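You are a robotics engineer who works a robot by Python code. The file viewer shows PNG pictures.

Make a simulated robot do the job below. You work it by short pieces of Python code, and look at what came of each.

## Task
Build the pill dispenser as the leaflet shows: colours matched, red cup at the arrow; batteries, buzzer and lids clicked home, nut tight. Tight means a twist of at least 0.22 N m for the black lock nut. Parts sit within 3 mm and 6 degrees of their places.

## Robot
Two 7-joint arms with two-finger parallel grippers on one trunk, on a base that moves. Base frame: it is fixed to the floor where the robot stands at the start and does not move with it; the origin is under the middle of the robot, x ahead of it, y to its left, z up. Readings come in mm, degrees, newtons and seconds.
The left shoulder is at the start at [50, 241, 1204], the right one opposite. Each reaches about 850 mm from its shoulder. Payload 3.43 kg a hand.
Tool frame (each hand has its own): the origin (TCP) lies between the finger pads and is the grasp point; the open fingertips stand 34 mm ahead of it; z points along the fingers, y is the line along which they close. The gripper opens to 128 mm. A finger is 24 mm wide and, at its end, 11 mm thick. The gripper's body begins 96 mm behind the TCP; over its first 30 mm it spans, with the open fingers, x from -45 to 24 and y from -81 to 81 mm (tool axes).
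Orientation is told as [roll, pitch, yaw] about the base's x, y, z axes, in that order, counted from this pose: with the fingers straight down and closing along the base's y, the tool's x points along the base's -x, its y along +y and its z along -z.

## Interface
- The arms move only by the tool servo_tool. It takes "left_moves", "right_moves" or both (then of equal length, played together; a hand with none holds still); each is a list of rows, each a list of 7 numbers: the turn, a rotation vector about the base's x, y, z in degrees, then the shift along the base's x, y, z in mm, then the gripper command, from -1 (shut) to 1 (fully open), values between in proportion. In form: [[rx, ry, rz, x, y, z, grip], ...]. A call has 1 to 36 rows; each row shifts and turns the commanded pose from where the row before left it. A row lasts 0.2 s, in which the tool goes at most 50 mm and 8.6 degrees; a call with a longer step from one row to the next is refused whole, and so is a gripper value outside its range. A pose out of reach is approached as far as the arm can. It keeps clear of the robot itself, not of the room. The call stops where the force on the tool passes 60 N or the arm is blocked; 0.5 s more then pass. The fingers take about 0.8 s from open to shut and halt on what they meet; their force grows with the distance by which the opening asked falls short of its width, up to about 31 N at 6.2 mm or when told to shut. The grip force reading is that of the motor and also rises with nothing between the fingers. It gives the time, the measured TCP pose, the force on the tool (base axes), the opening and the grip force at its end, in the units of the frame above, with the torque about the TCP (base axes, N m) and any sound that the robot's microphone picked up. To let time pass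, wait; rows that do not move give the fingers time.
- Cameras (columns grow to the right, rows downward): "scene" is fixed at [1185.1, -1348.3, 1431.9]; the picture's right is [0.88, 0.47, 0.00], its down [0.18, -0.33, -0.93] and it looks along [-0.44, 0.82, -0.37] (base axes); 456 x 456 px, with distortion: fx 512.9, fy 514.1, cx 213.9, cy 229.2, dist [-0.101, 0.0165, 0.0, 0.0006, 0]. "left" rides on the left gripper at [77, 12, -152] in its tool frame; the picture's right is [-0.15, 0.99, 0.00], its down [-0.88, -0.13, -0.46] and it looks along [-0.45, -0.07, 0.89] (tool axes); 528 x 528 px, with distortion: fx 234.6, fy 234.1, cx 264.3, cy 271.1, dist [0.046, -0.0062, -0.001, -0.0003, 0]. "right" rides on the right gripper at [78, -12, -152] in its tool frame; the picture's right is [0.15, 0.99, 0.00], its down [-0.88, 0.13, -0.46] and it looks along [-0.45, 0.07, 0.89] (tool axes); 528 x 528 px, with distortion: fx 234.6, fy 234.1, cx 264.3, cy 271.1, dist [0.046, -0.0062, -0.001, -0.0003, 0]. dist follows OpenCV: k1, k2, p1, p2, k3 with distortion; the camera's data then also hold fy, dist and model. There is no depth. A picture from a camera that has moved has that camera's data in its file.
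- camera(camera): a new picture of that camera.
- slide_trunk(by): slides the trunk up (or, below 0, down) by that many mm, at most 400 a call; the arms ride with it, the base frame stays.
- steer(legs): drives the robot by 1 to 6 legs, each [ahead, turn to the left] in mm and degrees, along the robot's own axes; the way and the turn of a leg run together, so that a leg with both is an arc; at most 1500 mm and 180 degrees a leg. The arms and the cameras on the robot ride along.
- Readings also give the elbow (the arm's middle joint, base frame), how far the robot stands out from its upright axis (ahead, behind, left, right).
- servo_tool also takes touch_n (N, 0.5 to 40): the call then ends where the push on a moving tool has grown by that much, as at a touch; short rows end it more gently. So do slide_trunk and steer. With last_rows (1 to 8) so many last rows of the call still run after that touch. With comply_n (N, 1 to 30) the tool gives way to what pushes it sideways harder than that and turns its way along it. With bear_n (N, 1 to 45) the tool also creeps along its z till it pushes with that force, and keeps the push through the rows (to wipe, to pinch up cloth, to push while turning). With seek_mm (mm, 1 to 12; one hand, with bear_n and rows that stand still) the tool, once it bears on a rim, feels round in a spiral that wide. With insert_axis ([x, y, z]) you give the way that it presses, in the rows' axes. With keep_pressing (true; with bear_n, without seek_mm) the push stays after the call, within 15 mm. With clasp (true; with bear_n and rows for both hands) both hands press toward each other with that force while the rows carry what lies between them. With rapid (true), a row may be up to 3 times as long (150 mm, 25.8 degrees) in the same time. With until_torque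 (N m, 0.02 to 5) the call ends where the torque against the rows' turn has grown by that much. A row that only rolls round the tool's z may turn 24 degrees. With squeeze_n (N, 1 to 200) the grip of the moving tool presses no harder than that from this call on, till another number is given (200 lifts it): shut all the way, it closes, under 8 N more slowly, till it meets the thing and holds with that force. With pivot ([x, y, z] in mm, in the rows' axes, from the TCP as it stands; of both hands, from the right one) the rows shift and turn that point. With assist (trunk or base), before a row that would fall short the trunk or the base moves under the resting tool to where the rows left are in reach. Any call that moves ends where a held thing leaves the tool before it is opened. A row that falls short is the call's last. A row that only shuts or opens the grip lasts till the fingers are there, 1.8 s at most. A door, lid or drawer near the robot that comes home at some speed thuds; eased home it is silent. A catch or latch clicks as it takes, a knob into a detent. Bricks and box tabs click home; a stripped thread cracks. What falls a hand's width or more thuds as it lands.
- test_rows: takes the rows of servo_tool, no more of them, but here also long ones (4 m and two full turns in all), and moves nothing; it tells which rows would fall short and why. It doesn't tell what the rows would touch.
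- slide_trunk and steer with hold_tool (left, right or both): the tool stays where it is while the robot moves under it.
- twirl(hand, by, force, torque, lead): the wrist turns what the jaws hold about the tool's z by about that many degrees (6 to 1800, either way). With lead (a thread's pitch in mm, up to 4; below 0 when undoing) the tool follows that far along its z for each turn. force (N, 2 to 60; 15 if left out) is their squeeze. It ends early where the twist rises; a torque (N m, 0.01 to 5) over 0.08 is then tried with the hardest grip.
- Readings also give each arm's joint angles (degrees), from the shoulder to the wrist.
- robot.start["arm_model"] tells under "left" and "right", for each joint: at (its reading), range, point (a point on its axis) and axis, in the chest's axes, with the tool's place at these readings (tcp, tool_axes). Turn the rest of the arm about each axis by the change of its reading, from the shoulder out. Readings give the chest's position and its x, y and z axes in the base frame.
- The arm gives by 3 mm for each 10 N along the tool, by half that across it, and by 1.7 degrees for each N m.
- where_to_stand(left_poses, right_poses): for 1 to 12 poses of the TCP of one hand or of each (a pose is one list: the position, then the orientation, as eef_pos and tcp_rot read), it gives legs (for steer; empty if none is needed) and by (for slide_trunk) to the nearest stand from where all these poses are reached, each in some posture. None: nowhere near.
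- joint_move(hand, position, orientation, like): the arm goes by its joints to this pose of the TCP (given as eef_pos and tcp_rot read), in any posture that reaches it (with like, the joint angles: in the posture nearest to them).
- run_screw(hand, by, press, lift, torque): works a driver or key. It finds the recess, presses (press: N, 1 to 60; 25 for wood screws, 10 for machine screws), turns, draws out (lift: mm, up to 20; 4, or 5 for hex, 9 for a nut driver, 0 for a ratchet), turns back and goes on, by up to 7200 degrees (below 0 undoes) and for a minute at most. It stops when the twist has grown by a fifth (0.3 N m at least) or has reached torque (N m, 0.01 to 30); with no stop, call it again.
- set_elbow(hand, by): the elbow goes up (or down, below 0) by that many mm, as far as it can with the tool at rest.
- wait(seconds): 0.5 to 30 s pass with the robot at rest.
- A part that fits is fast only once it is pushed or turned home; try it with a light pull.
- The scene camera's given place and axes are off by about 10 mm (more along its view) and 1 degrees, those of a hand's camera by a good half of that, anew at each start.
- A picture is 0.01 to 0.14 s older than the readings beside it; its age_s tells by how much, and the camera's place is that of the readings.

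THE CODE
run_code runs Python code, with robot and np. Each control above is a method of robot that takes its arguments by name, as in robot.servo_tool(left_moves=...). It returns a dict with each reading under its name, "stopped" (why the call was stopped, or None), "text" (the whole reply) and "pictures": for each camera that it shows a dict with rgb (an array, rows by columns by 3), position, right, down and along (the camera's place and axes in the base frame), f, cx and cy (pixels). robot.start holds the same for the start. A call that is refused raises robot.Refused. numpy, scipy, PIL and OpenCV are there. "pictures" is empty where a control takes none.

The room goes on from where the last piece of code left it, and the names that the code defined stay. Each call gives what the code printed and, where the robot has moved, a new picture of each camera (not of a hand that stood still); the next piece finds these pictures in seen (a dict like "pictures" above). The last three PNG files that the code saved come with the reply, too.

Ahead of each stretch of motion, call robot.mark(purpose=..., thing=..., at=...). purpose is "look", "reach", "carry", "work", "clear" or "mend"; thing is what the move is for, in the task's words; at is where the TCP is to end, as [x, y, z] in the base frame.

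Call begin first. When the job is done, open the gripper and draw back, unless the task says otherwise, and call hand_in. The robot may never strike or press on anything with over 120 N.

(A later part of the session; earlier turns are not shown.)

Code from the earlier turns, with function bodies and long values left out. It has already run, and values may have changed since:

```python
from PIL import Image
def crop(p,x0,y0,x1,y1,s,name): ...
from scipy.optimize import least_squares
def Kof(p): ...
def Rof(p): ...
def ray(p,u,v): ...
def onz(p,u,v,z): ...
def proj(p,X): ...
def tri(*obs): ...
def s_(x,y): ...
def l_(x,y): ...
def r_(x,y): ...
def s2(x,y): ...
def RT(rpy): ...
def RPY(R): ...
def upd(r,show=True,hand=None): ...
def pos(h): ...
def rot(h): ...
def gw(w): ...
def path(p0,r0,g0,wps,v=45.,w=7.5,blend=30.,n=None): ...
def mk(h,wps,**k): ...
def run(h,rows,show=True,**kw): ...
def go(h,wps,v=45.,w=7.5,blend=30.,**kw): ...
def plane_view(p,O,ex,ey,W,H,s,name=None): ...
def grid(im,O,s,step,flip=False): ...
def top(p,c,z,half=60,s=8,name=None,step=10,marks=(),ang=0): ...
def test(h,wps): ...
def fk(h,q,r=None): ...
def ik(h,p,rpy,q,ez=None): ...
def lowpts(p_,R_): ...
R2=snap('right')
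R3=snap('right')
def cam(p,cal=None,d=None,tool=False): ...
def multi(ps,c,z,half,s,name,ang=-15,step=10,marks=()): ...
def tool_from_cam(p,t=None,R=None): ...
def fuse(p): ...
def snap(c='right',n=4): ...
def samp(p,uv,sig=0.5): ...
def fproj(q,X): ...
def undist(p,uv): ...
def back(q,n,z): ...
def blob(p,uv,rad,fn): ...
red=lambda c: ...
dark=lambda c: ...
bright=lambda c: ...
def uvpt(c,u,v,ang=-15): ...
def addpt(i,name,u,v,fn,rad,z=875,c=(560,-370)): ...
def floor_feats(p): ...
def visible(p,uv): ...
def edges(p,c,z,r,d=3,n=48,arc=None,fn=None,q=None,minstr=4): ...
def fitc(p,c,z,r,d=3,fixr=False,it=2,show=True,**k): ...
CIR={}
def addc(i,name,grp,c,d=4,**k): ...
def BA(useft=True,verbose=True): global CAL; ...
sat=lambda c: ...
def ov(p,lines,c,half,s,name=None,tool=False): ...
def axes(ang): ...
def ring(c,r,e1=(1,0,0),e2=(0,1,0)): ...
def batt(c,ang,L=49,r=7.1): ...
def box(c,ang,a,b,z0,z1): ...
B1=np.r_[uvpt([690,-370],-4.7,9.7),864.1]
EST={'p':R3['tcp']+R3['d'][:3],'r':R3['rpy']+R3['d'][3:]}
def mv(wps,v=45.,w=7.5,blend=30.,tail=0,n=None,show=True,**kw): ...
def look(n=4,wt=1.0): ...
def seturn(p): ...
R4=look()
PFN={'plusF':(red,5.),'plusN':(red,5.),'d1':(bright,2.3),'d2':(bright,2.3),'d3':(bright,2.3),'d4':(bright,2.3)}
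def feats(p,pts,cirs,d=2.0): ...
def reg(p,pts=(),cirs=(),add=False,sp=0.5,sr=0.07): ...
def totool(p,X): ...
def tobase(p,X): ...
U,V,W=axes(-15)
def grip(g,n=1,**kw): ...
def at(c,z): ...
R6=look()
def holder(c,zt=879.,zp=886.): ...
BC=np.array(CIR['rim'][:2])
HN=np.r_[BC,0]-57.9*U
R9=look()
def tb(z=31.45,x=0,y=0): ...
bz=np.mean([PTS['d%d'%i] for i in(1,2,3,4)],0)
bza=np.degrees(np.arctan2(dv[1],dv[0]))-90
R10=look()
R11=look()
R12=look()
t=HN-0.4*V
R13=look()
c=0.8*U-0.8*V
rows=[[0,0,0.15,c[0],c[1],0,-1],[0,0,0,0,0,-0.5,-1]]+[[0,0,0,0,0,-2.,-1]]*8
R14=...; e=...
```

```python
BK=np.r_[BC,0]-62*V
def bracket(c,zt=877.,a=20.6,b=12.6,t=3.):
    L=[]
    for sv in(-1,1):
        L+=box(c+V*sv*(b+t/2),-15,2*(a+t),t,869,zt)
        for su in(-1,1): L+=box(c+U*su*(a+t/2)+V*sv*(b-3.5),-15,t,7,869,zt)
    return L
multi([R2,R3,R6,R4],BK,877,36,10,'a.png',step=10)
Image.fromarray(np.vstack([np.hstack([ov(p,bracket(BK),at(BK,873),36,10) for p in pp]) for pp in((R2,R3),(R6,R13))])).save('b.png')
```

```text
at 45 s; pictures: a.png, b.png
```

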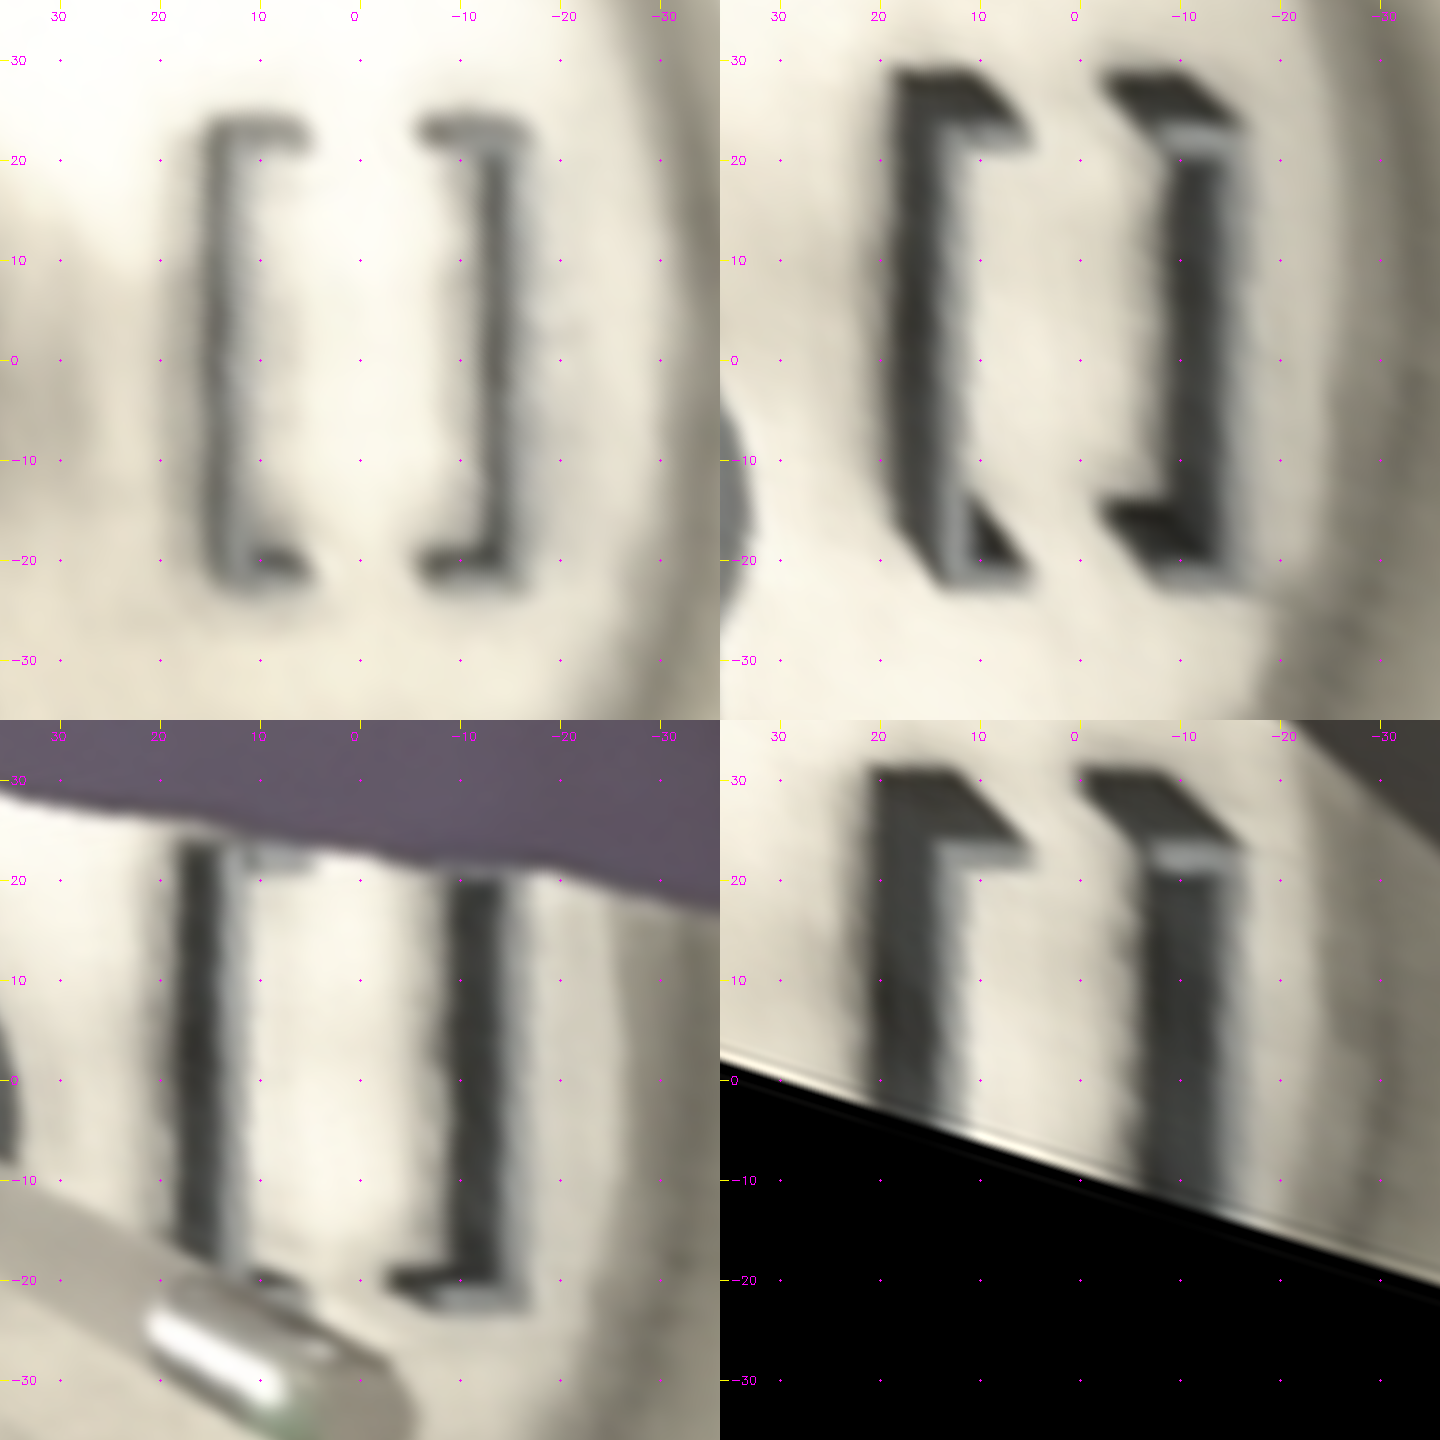

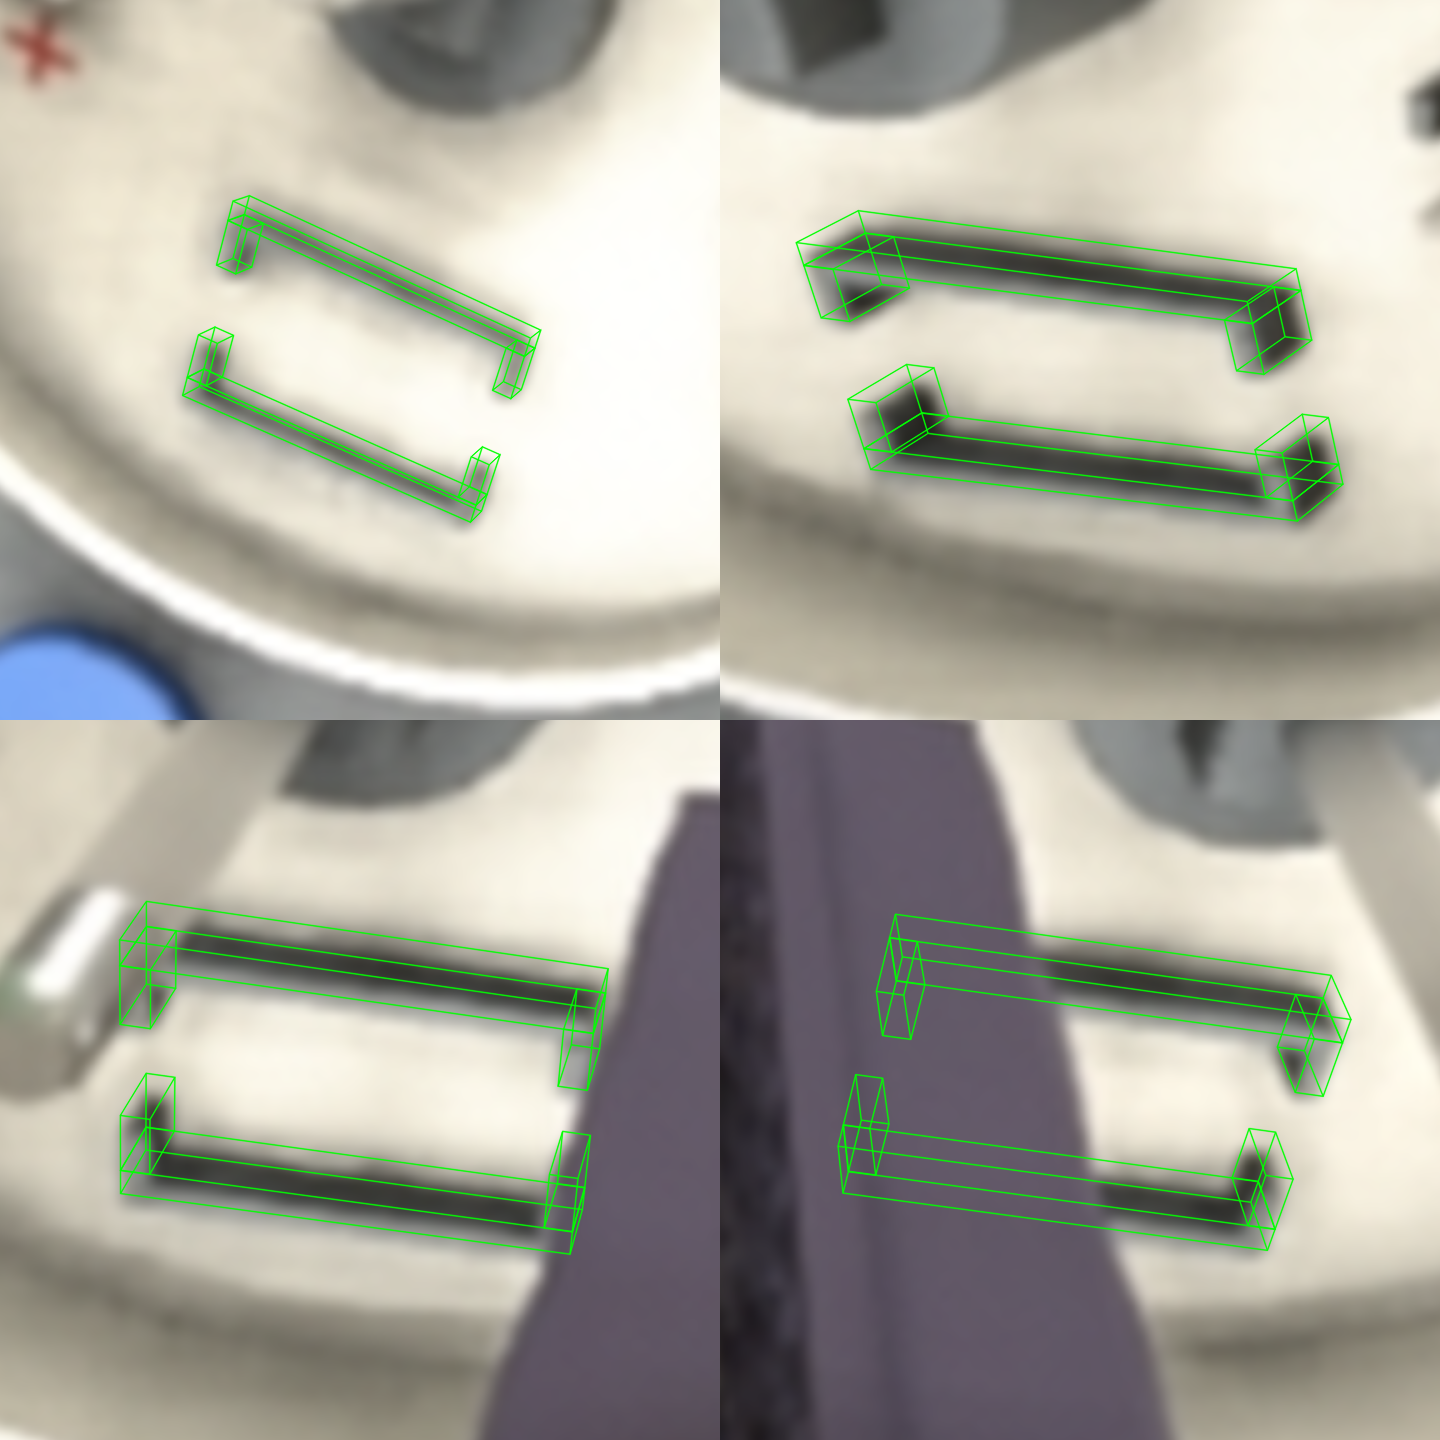

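```python
BK=np.r_[BC,0]+0.2*U-63.3*V
robot.mark(purpose='clear',thing='second battery',at=at(HN,1015).tolist())
run('right',[[0,0,0,0,0,6.,-1],[0.]*6+[gw(20)]])
EST['p']=np.array([447.6,-341.9,910.3]);EST['r']=np.array([0.0,-0.05,-105.15])
robot.mark(purpose='reach',thing='buzzer',at=at(bz,902).tolist())
mv([(at(HN,940),None,None),(at(HN,1018),None,gw(22)),(at(BC+60*U[:2],1018),[0,0,-92],gw(32)),(at(bz,960),[0,0,bza-90],gw(32)),(at(bz,918),None,None)],v=38,blend=25,tail=2)
R15=look();reg(R15,[],['rim','disc','pink_well','red_well','orange_well','red_lid'])
def buzzer(p,c,ang,z=877.1,tool=False):
    q=cam(p,tool=tool);u,v,w=axes(ang);G=np.array([(i*5.45,j*5.95) for i in(-1,0,1) for j in(-2,-1,0,1,2)]);X=[];g=[]
    for a,b in G:
        uv=fproj(q,at(c,z)+u*a+v*b)
        X.append(back(q,undist(p,blob(p,uv[0],2.9*235/np.linalg.norm(at(c,z)-q['position']),bright)),z)[0,:2]);g.append((a,b))
    X=np.array(X);g=np.array(g)
    def f(x):
        u,v,w=axes(x[2]);return (x[:2]+x[3]*g[:,:1]*u[:2]+x[4]*g[:,1:]*v[:2]-X).ravel()
    s=least_squares(f,np.r_[c[:2],ang,1,1],loss='cauchy',f_scale=0.15);print('buzzer',s.x,np.abs(s.fun).max());return s.x
x=buzzer(R15,bz,bza);bz2=at(x,877.1);bza2=x[2];print(totool(R15,bz2))
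ov(R15,box(bz2,bza2,24,40,857,877),bz2,50,10,'a.png');
```

```text
right pos [447.4, -342.0, 910.8] rot [0.0, -0.1, -105.1] F [0.5, -0.5, 0.1] T [-0.01, 0.0, 0.04] w 19.6 gf 0.0
t 45.6 stopped: None | right joints allow a turn about the tool's z of: [190.0, -150.0] / stops so far: 1
right pos [651.3, -348.6, 918.0] rot [0.3, -0.2, -75.2] F [-0.5, 0.3, 0.4] T [-0.01, 0.01, 0.0] w 31.6 gf 0.1
t 48.5 stopped: None | right joints allow a turn about the tool's z of: [250.0, -90.0] / stops so far: 1
fused [ 651.13 -349.52  918.5 ] [  0.19  -0.24 -75.13] minus aim [ 0.46 -2.44  0.5 ] [ 0.19 -0.24  0.22] | read-cam [ 0.33  1.84 -1.  ]
reg d [ 0.16  0.91 -0.09  0.05  0.01  0.03] {'prior': 2.1, 'rim': 1.5, 'disc': 1.7, 'pink_well': 2.4, 'red_well': 1.7, 'orange_well': 1.6, 'red_lid': 2.0}
true [ 651.3  -348.61  918.42] [  0.24  -0.23 -75.1 ]
buzzer [ 649.57 -346.29   12.42    0.99    1.  ] 0.2091138321567314
[ 2.82 -1.21 41.3 ]
at 49 s; pictures: scene, right, a.png
```

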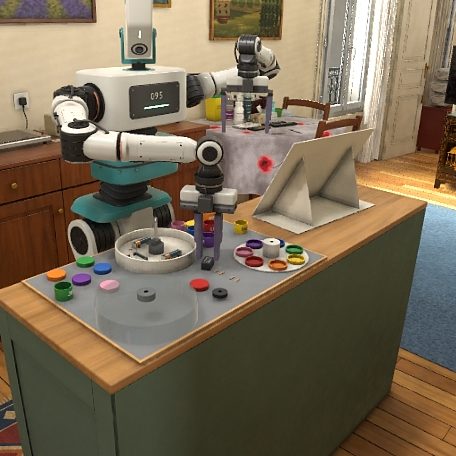

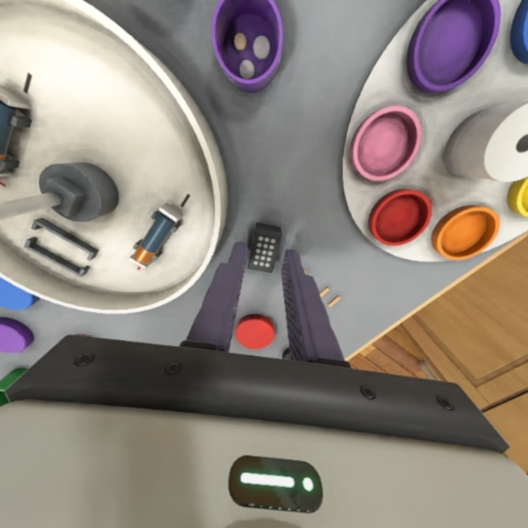

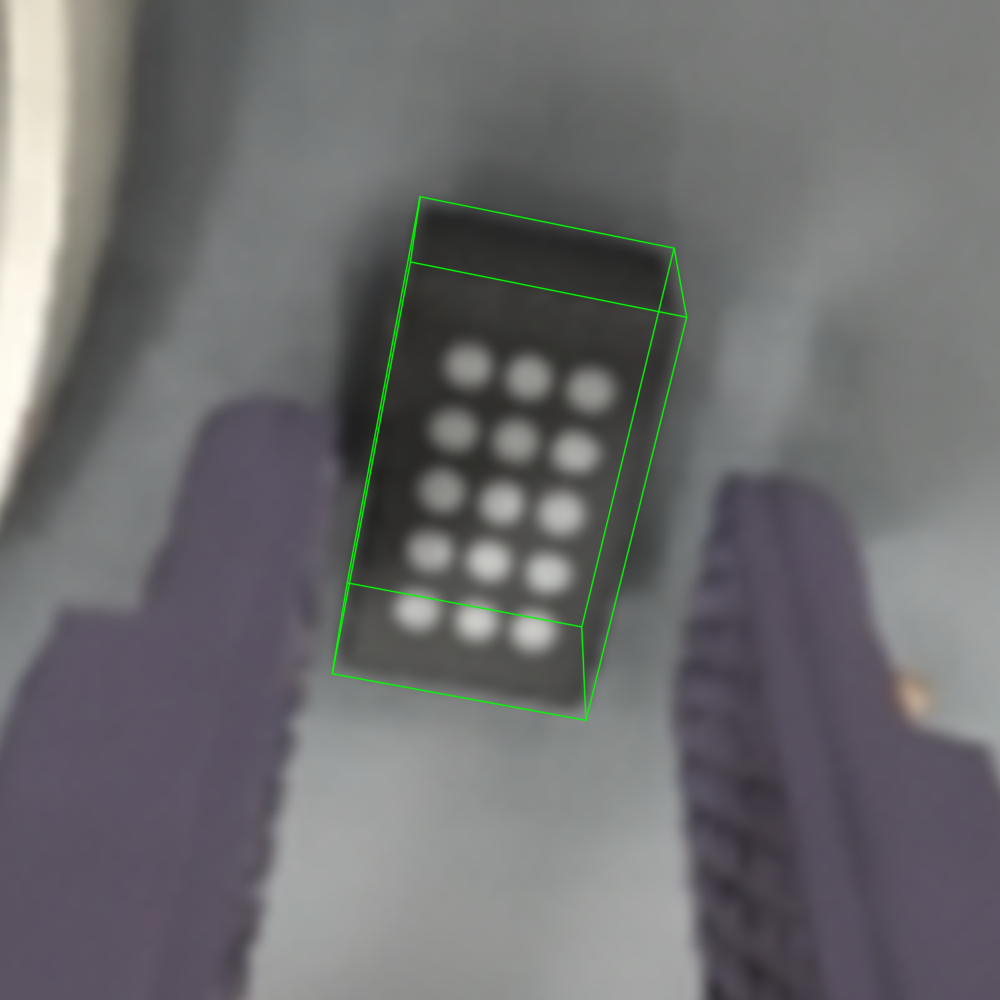

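```python
seturn(R15);EST['p']=0.7*EST['p']+0.3*at(bz,918)
mv([(at(bz2,908),[0,0,bza2-90],None),(at(bz2,901.8),None,None)],v=8,blend=3,tail=1)
grip(-1)
R16=look();reg(R16,[],['rim','disc','pink_well','red_well','orange_well','red_lid'])
x=buzzer(R16,bz2,bza2);BZT=totool(R16,at(x,877.1));dyaw=x[2]-90-(R16['rpy'][2]+R16['d'][5]);print(BZT,dyaw)
robot.mark(purpose='carry',thing='buzzer',at=at(BK,914).tolist())
yaw=-15-dyaw
t=BK-RT([0,0,yaw])@np.r_[BZT[:2],0]
mv([(at(EST['p'],955),None,None),(at(BK+75*U,958),[0,0,-35],None),(at(t,955),[0,0,yaw],None),(at(t,926),None,None)],v=35,blend=22,tail=2)
R17=look();reg(R17,['plusF','plusN'],['rim','pink_lid','green_lid','blue_lid','purple_lid','orange_lid'])
c=tobase(R17,BZT);x=buzzer(R17,c,R17['rpy'][2]+90+dyaw,z=c[2])
print('buzzer minus bracket',(at(x,c[2]-20)-BK)@np.array([U,V,W]).T,x[2]-75)
ov(R17,bracket(BK)+box(x,x[2],24,40,c[2]-20,c[2]),at(BK,880),45,12,'a.png');
```

```text
right pos [649.8, -347.3, 902.2] rot [-0.1, -0.1, -77.4] F [0.6, 0.2, 0.4] T [-0.02, -0.02, -0.01] w 31.6 gf 0.0
t 49.6 stopped: None | right joints allow a turn about the tool's z of: [250.0, -100.0] / stops so far: 1
right pos [651.4, -345.4, 902.5] rot [-0.1, -0.1, -77.4] F [0.4, 0.0, 0.3] T [0.01, -0.01, -0.01] w 23.0 gf 30.8
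t 50.2 stopped: None | right joints allow a turn about the tool's z of: [250.0, -100.0] / stops so far: 1
fused [ 651.5  -346.19  902.24] [ -0.11  -0.01 -77.42] minus aim [1.93 0.1  0.44] [-0.11 -0.01  0.16] | read-cam [-0.19  1.57  0.53]
reg d [-1.14 -0.37 -0.6   0.01  0.08 -0.02] {'prior': 3.0, 'rim': 1.9, 'disc': 1.3, 'pink_well': 2.0, 'red_well': 1.8, 'orange_well': 1.9, 'red_lid': 1.8}
true [ 650.35 -346.56  901.63] [ -0.1    0.07 -77.43]
buzzer [ 650.21 -346.18   12.43    0.99    1.  ] 0.28459652252388423
[ 0.39  0.03 24.53] -0.1358815938956326
right pos [486.2, -418.5, 924.6] rot [-0.1, 0.3, -15.1] F [-0.1, -0.5, -0.6] T [0.0, -0.02, -0.02] w 23.0 gf 30.6
t 53.4 stopped: None | right joints allow a turn about the tool's z of: [300.0, -40.0] / stops so far: 1
fused [ 486.45 -418.04  925.44] [ -0.11   0.3  -15.1 ] minus aim [-0.88 -0.12 -0.56] [-0.11  0.3  -0.23] | read-cam [-0.49 -0.93 -1.68]
reg d [-0.46  0.21  0.32 -0.02  0.04  0.04] {'prior': 1.5, 'plusN': 0.8, 'rim': 1.6, 'pink_lid': 1.5, 'green_lid': 2.1, 'blue_lid': 2.2, 'purple_lid': 2.5, 'orange_lid': 1.6}
true [ 485.98 -417.83  925.76] [ -0.13   0.33 -15.05]
buzzer [ 485.41 -417.74   74.86    0.99    1.01] 0.18720906078794997
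buzzer minus bracket [ -1.5   -0.36 881.23] -0.13607290274369177
at 53 s; pictures: scene, right, a.png
```

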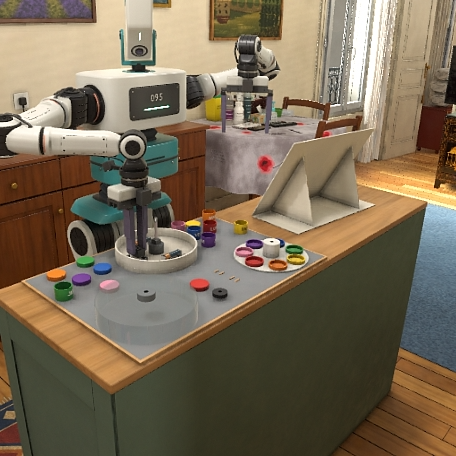

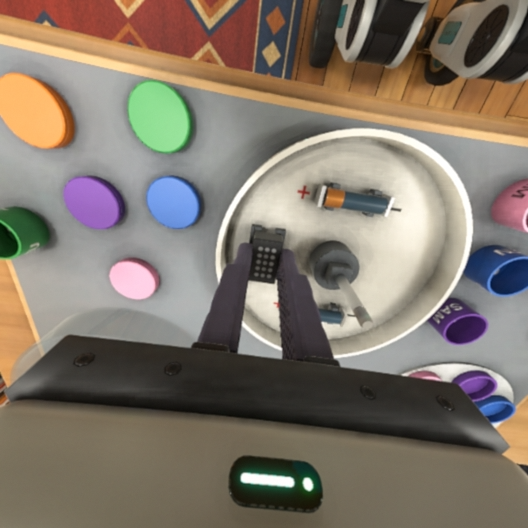

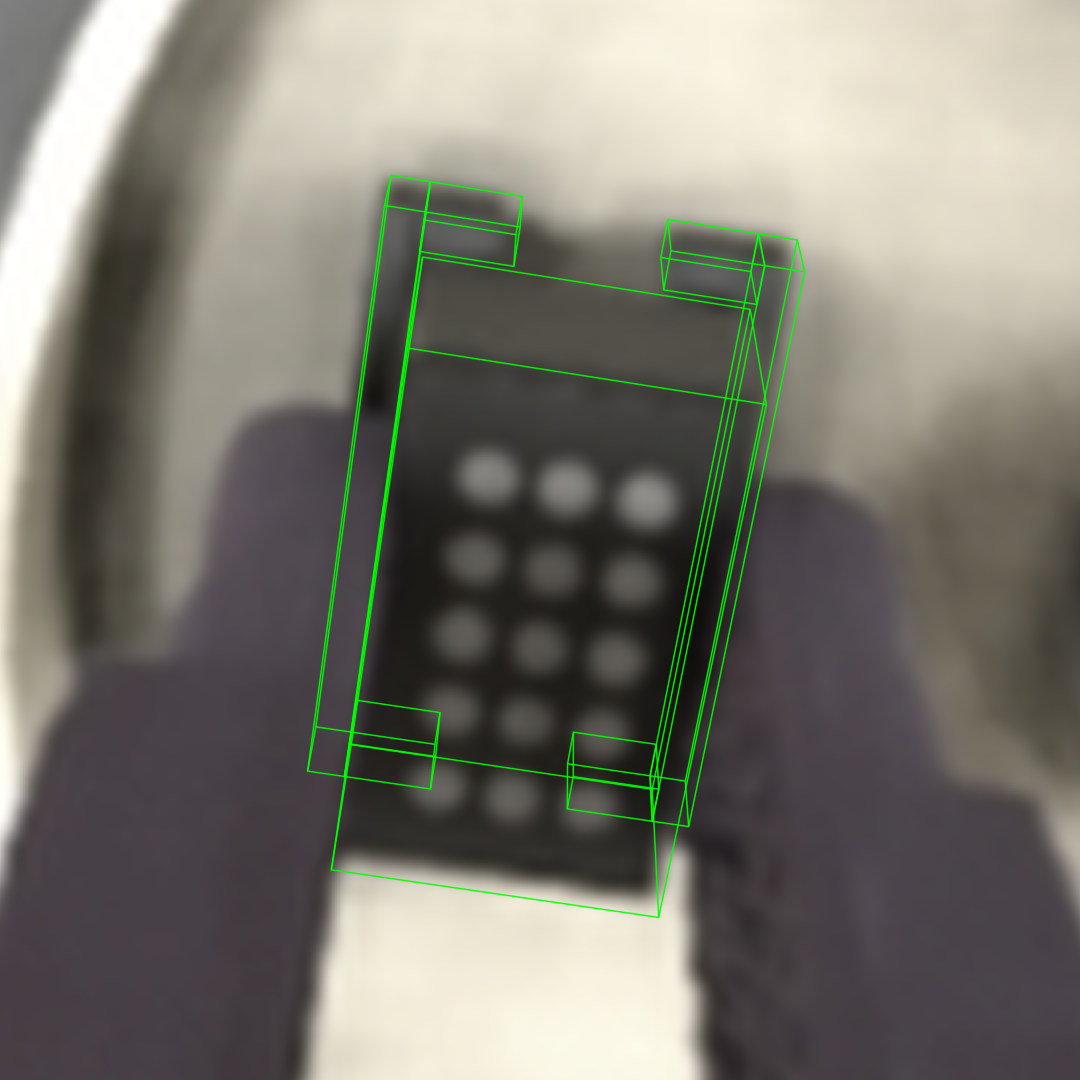

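```python
robot.mark(purpose='work',thing='buzzer',at=at(BK,913.5).tolist())
c=1.25*U+0.3*V
rows=[[0.1,-0.25,0.1,c[0],c[1],-0.5,-1],[0,0,0,0,0,-0.5,-1]]+[[0,0,0,0,0,-2.,-1]]*8
r=run('right',rows,touch_n=4)
REGK=(['plusF','plusN'],['rim','pink_lid','green_lid','blue_lid','purple_lid','orange_lid'])
def bzchk():
    p=look();reg(p,*REGK);c=tobase(p,BZT);x=buzzer(p,c,p['rpy'][2]+90+dyaw,z=c[2])
    e=(at(x,c[2]-20)-BK)@np.array([U,V,W]).T;print('buzzer minus bracket',e,x[2]-75);return p,e
R18,e=bzchk()
if e[2]<875.5:
    r=run('right',[[0,0,0,0,0,-1.5,-1]]*9,touch_n=22)
    R18,e=bzchk()
ov(R18,[],at(BK,880),45,10,'a.png');
```

```text
right pos [489.3, -416.9, 921.4] rot [0.2, 0.0, -14.6] F [0.4, -0.1, 0.6] T [-0.02, 0.01, 0.0] w 23.0 gf 30.9
t 55.2 stopped: stopped in row 7 (right hand): the force on the tool changed by as much as was asked; the commanded pose now lies on the row's line, as far along as the tool got | right joints allow a turn about the tool's z of: [300.0, -40.0] / stops so far: 1 / stopped in row 7 (right hand): the force on the tool changed by as much as was asked; the commanded pose now lies on the row's line, as far along as the tool got
fused [ 489.79 -416.76  921.13] [  0.21  -0.04 -14.58] minus aim [ 2.46  1.15 -4.87] [ 0.21 -0.04  0.29] | read-cam [-0.98 -0.28  0.54]
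reg d [-1.42 -0.88  0.59 -0.02  0.02  0.04] {'prior': 3.6, 'plusN': 0.5, 'rim': 1.9, 'pink_lid': 1.6, 'green_lid': 2.0, 'blue_lid': 1.8, 'purple_lid': 2.6, 'orange_lid': 1.5}
true [ 488.37 -417.65  921.73] [  0.19  -0.02 -14.53]
buzzer [ 487.98 -417.46   75.4     0.99    1.01] 0.16921317014754322
buzzer minus bracket [  0.91   0.58 877.19] 0.3954745913973312
at 55 s; pictures: scene, right, a.png
```

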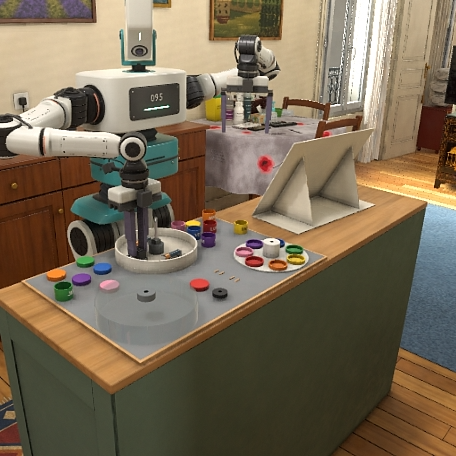

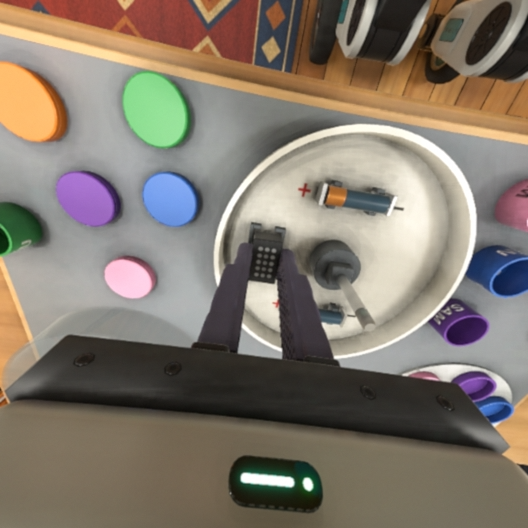

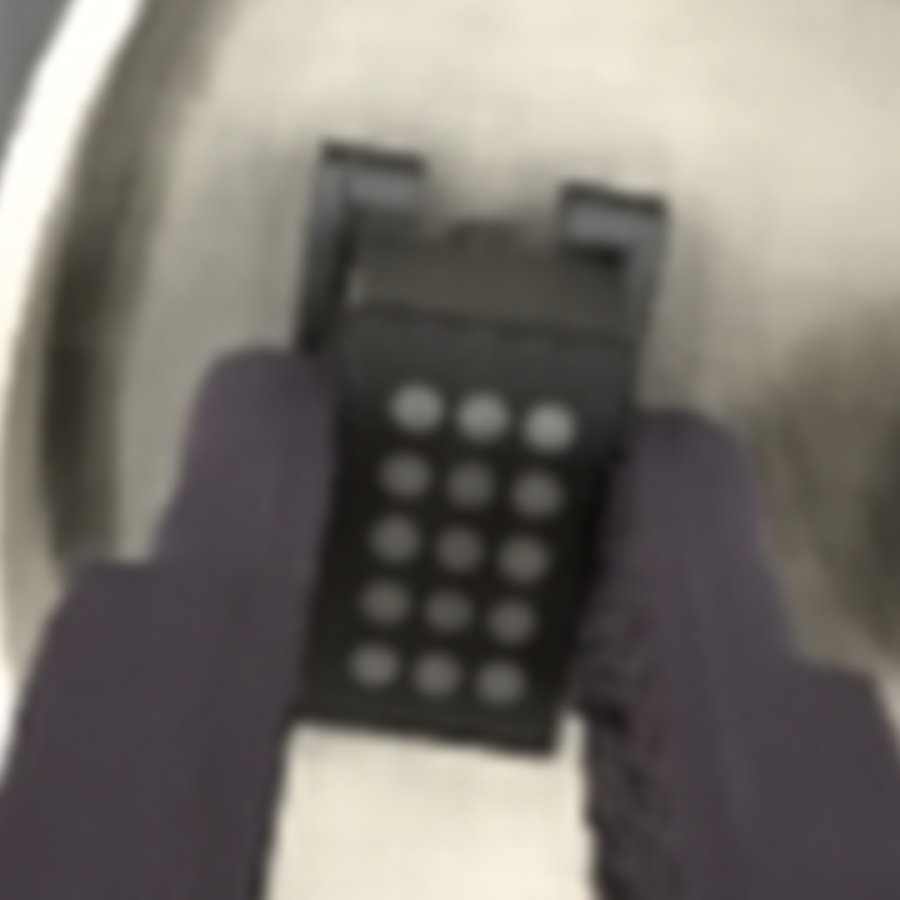

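```python
robot.mark(purpose='mend',thing='buzzer',at=at(BK,913.5).tolist())
c=-0.8*U-0.55*V
rows=[[-0.1,0,-0.3,c[0],c[1],0.7,-1],[0,0,0,0,0,0,-1],[0,0,0,0,0,-0.7,-1]]+[[0,0,0,0,0,-1.5,-1]]*6
r=run('right',rows,touch_n=4)
R18,e=bzchk()
if e[2]<875.5:
    robot.mark(purpose='work',thing='buzzer',at=at(BK,913.5).tolist())
    r=run('right',[[0,0,0,0,0,-1.5,-1]]*8,touch_n=22)
    R18,e=bzchk()
ov(R18,[],at(BK,880),45,10,'a.png');
```

```text
right pos [486.2, -419.3, 914.3] rot [0.0, 0.0, -15.0] F [0.6, -1.3, -0.4] T [-0.07, 0.07, -0.03] w 23.0 gf 30.8
t 57.7 stopped: stopped in row 9 (right hand): the force on the tool changed by as much as was asked; the commanded pose now lies on the row's line, as far along as the tool got | right joints allow a turn about the tool's z of: [300.0, -40.0] / heard: snap / stops so far: 1 / stopped in row 9 (right hand): the force on the tool changed by as much as was asked; the commanded pose now lies on the row's line, as far along as the tool got
fused [ 487.12 -418.77  914.72] [  0.06  -0.   -15.01] minus aim [ -0.2   -0.86 -11.28] [ 0.06 -0.   -0.14] | read-cam [-1.85 -1.06 -0.84]
reg d [-0.15  0.31 -0.63 -0.01  0.03 -0.01] {'prior': 1.5, 'plusN': 1.1, 'rim': 1.8, 'pink_lid': 1.8, 'green_lid': 1.7, 'blue_lid': 1.9, 'purple_lid': 2.5, 'orange_lid': 1.6}
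true [ 486.97 -418.46  914.09] [  0.05   0.03 -15.02]
buzzer [ 486.55 -418.33   74.89    0.99    1.01] 0.1594303071642571
buzzer minus bracket [ -0.25  -0.63 869.56] -0.10994456152674559
right pos [486.4, -419.2, 914.2] rot [-0.1, 0.0, -15.0] F [-3.9, -1.9, 1.7] T [0.01, 0.05, 0.03] w 23.0 gf 31.0
t 60.0 stopped: stopped in row 8 (right hand): the force on the tool changed by as much as was asked; the commanded pose now lies on the row's line, as far along as the tool got | right joints allow a turn about the tool's z of: [300.0, -40.0] / stops so far: 1 / stopped in row 8 (right hand): the force on the tool changed by as much as was asked; the commanded pose now lies on the row's line, as far along as the tool got
fused [ 487.35 -418.66  914.71] [ -0.06   0.03 -14.99] minus aim [  0.02  -0.75 -11.29] [-0.06  0.03 -0.13] | read-cam [-1.9  -1.08 -1.03]
reg d [-0.24  0.31 -0.61 -0.02  0.03  0.02] {'prior': 1.6, 'plusN': 1.5, 'rim': 2.0, 'pink_lid': 1.7, 'green_lid': 2.1, 'blue_lid': 2.2, 'purple_lid': 2.6, 'orange_lid': 1.3}
true [ 487.11 -418.35  914.1 ] [ -0.08   0.06 -14.98]
buzzer [ 486.65 -418.28   74.92    0.99    1.01] 0.18087327399359765
buzzer minus bracket [ -0.16  -0.55 869.57] -0.08185879644351246
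at 60 s; pictures: scene, right, a.png
```

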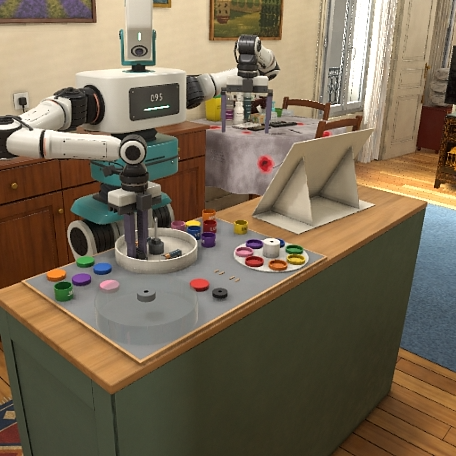

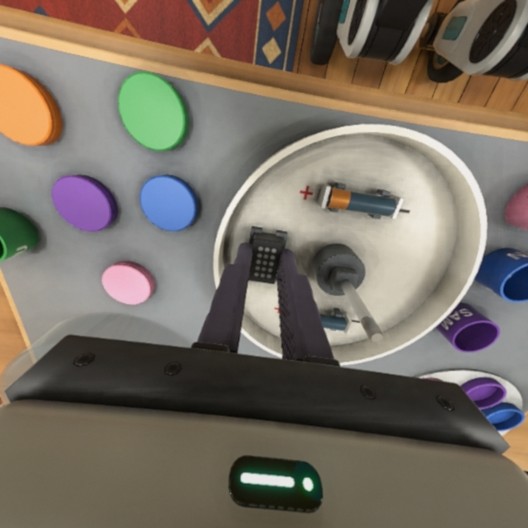

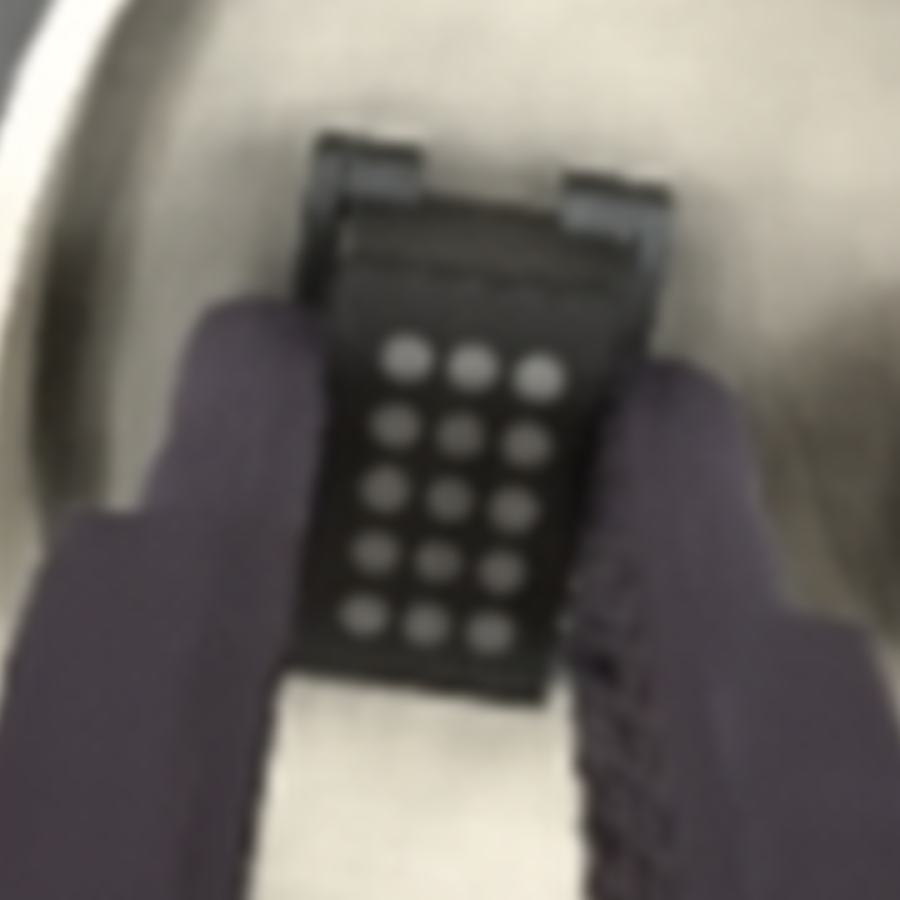

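```python
CC=np.array(CIR['disc'][:2])
a=blob(R2,[1329/3-.5,123/3-.5],6,dark)
for z in (896,900,904,908):
    print(z,back(cam(R2),undist(R2,a),z)[0],[fitc(p,CC,z,21,2.5,fn=bright,show=False)[:2] for p in (R2,R15,R3)])
multi([R2,R6,R13,R17],BC,902,30,12,'a.png',step=10)
multi([R3,R10,R15,R18],BC,892,30,12,'b.png',step=10)
test('right',[([487,-418,1010],[0,0,-15]),([763,-207,1010],[0,0,-15]),([763,-207,905],[0,0,-15]),([763,-207,1040],[0,0,-15]),([503,-356,1040],[0,0,-105])])
```

```text
896 [ 764.5 -206.2  896. ] [(array([ 764.5 , -205.99]), np.float64(22.23418502074988)), (array([ 765.32, -206.03]), np.float64(22.38024910885511)), (array([ 763.17, -206.08]), np.float64(22.12892876445962))]
900 [ 762.58 -207.62  900.  ] [(array([ 762.57, -207.42]), np.float64(21.99308210467459)), (array([ 761.96, -207.52]), np.float64(21.869831363223042)), (array([ 762.86, -207.64]), np.float64(21.74517390777047))]
904 [ 760.66 -209.04  904.  ] [(array([ 760.65, -208.85]), np.float64(21.746349488250214)), (array([ 758.56, -209.  ]), np.float64(21.349284274475913)), (array([ 762.54, -209.23]), np.float64(21.341893964469666))]
Traceback (most recent call last):
  File "code46", line 5, in <module>
    print(z,back(cam(R2),undist(R2,a),z)[0],[fitc(p,CC,z,21,2.5,fn=bright,show=False)[:2] for p in (R2,R15,R3)])
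                                             ~~~~~~~~~~~~~~~~~~~~~~~~~~~~~~~~~~~~~~~~^^^^
TypeError: 'NoneType' object is not subscriptable
at 60 s; pictures: none, as the robot has not moved
```

```python
multi([R2,R6,R13,R17],BC,902,30,12,'a.png',step=10)
multi([R3,R10,R15,R18],BC,892,30,12,'b.png',step=10)
test('right',[([487,-418,1010],[0,0,-15]),([763,-207,1010],[0,0,-15]),([763,-207,905],[0,0,-15]),([763,-207,1040],[0,0,-15]),([503,-356,1040],[0,0,-105])])
```

```text
([503, -356, 1040], [0, 0, -105]) right hand would fall short: row 4 (row 4: joint 4 at its end (1 is at the shoulder); short by 23.0 mm and 0.0 degrees; another posture of the arm reaches the last pose; with assist the robot looks for a place from which the rows are in reach)
at 60 s; pictures: scene, a.png, b.png
```

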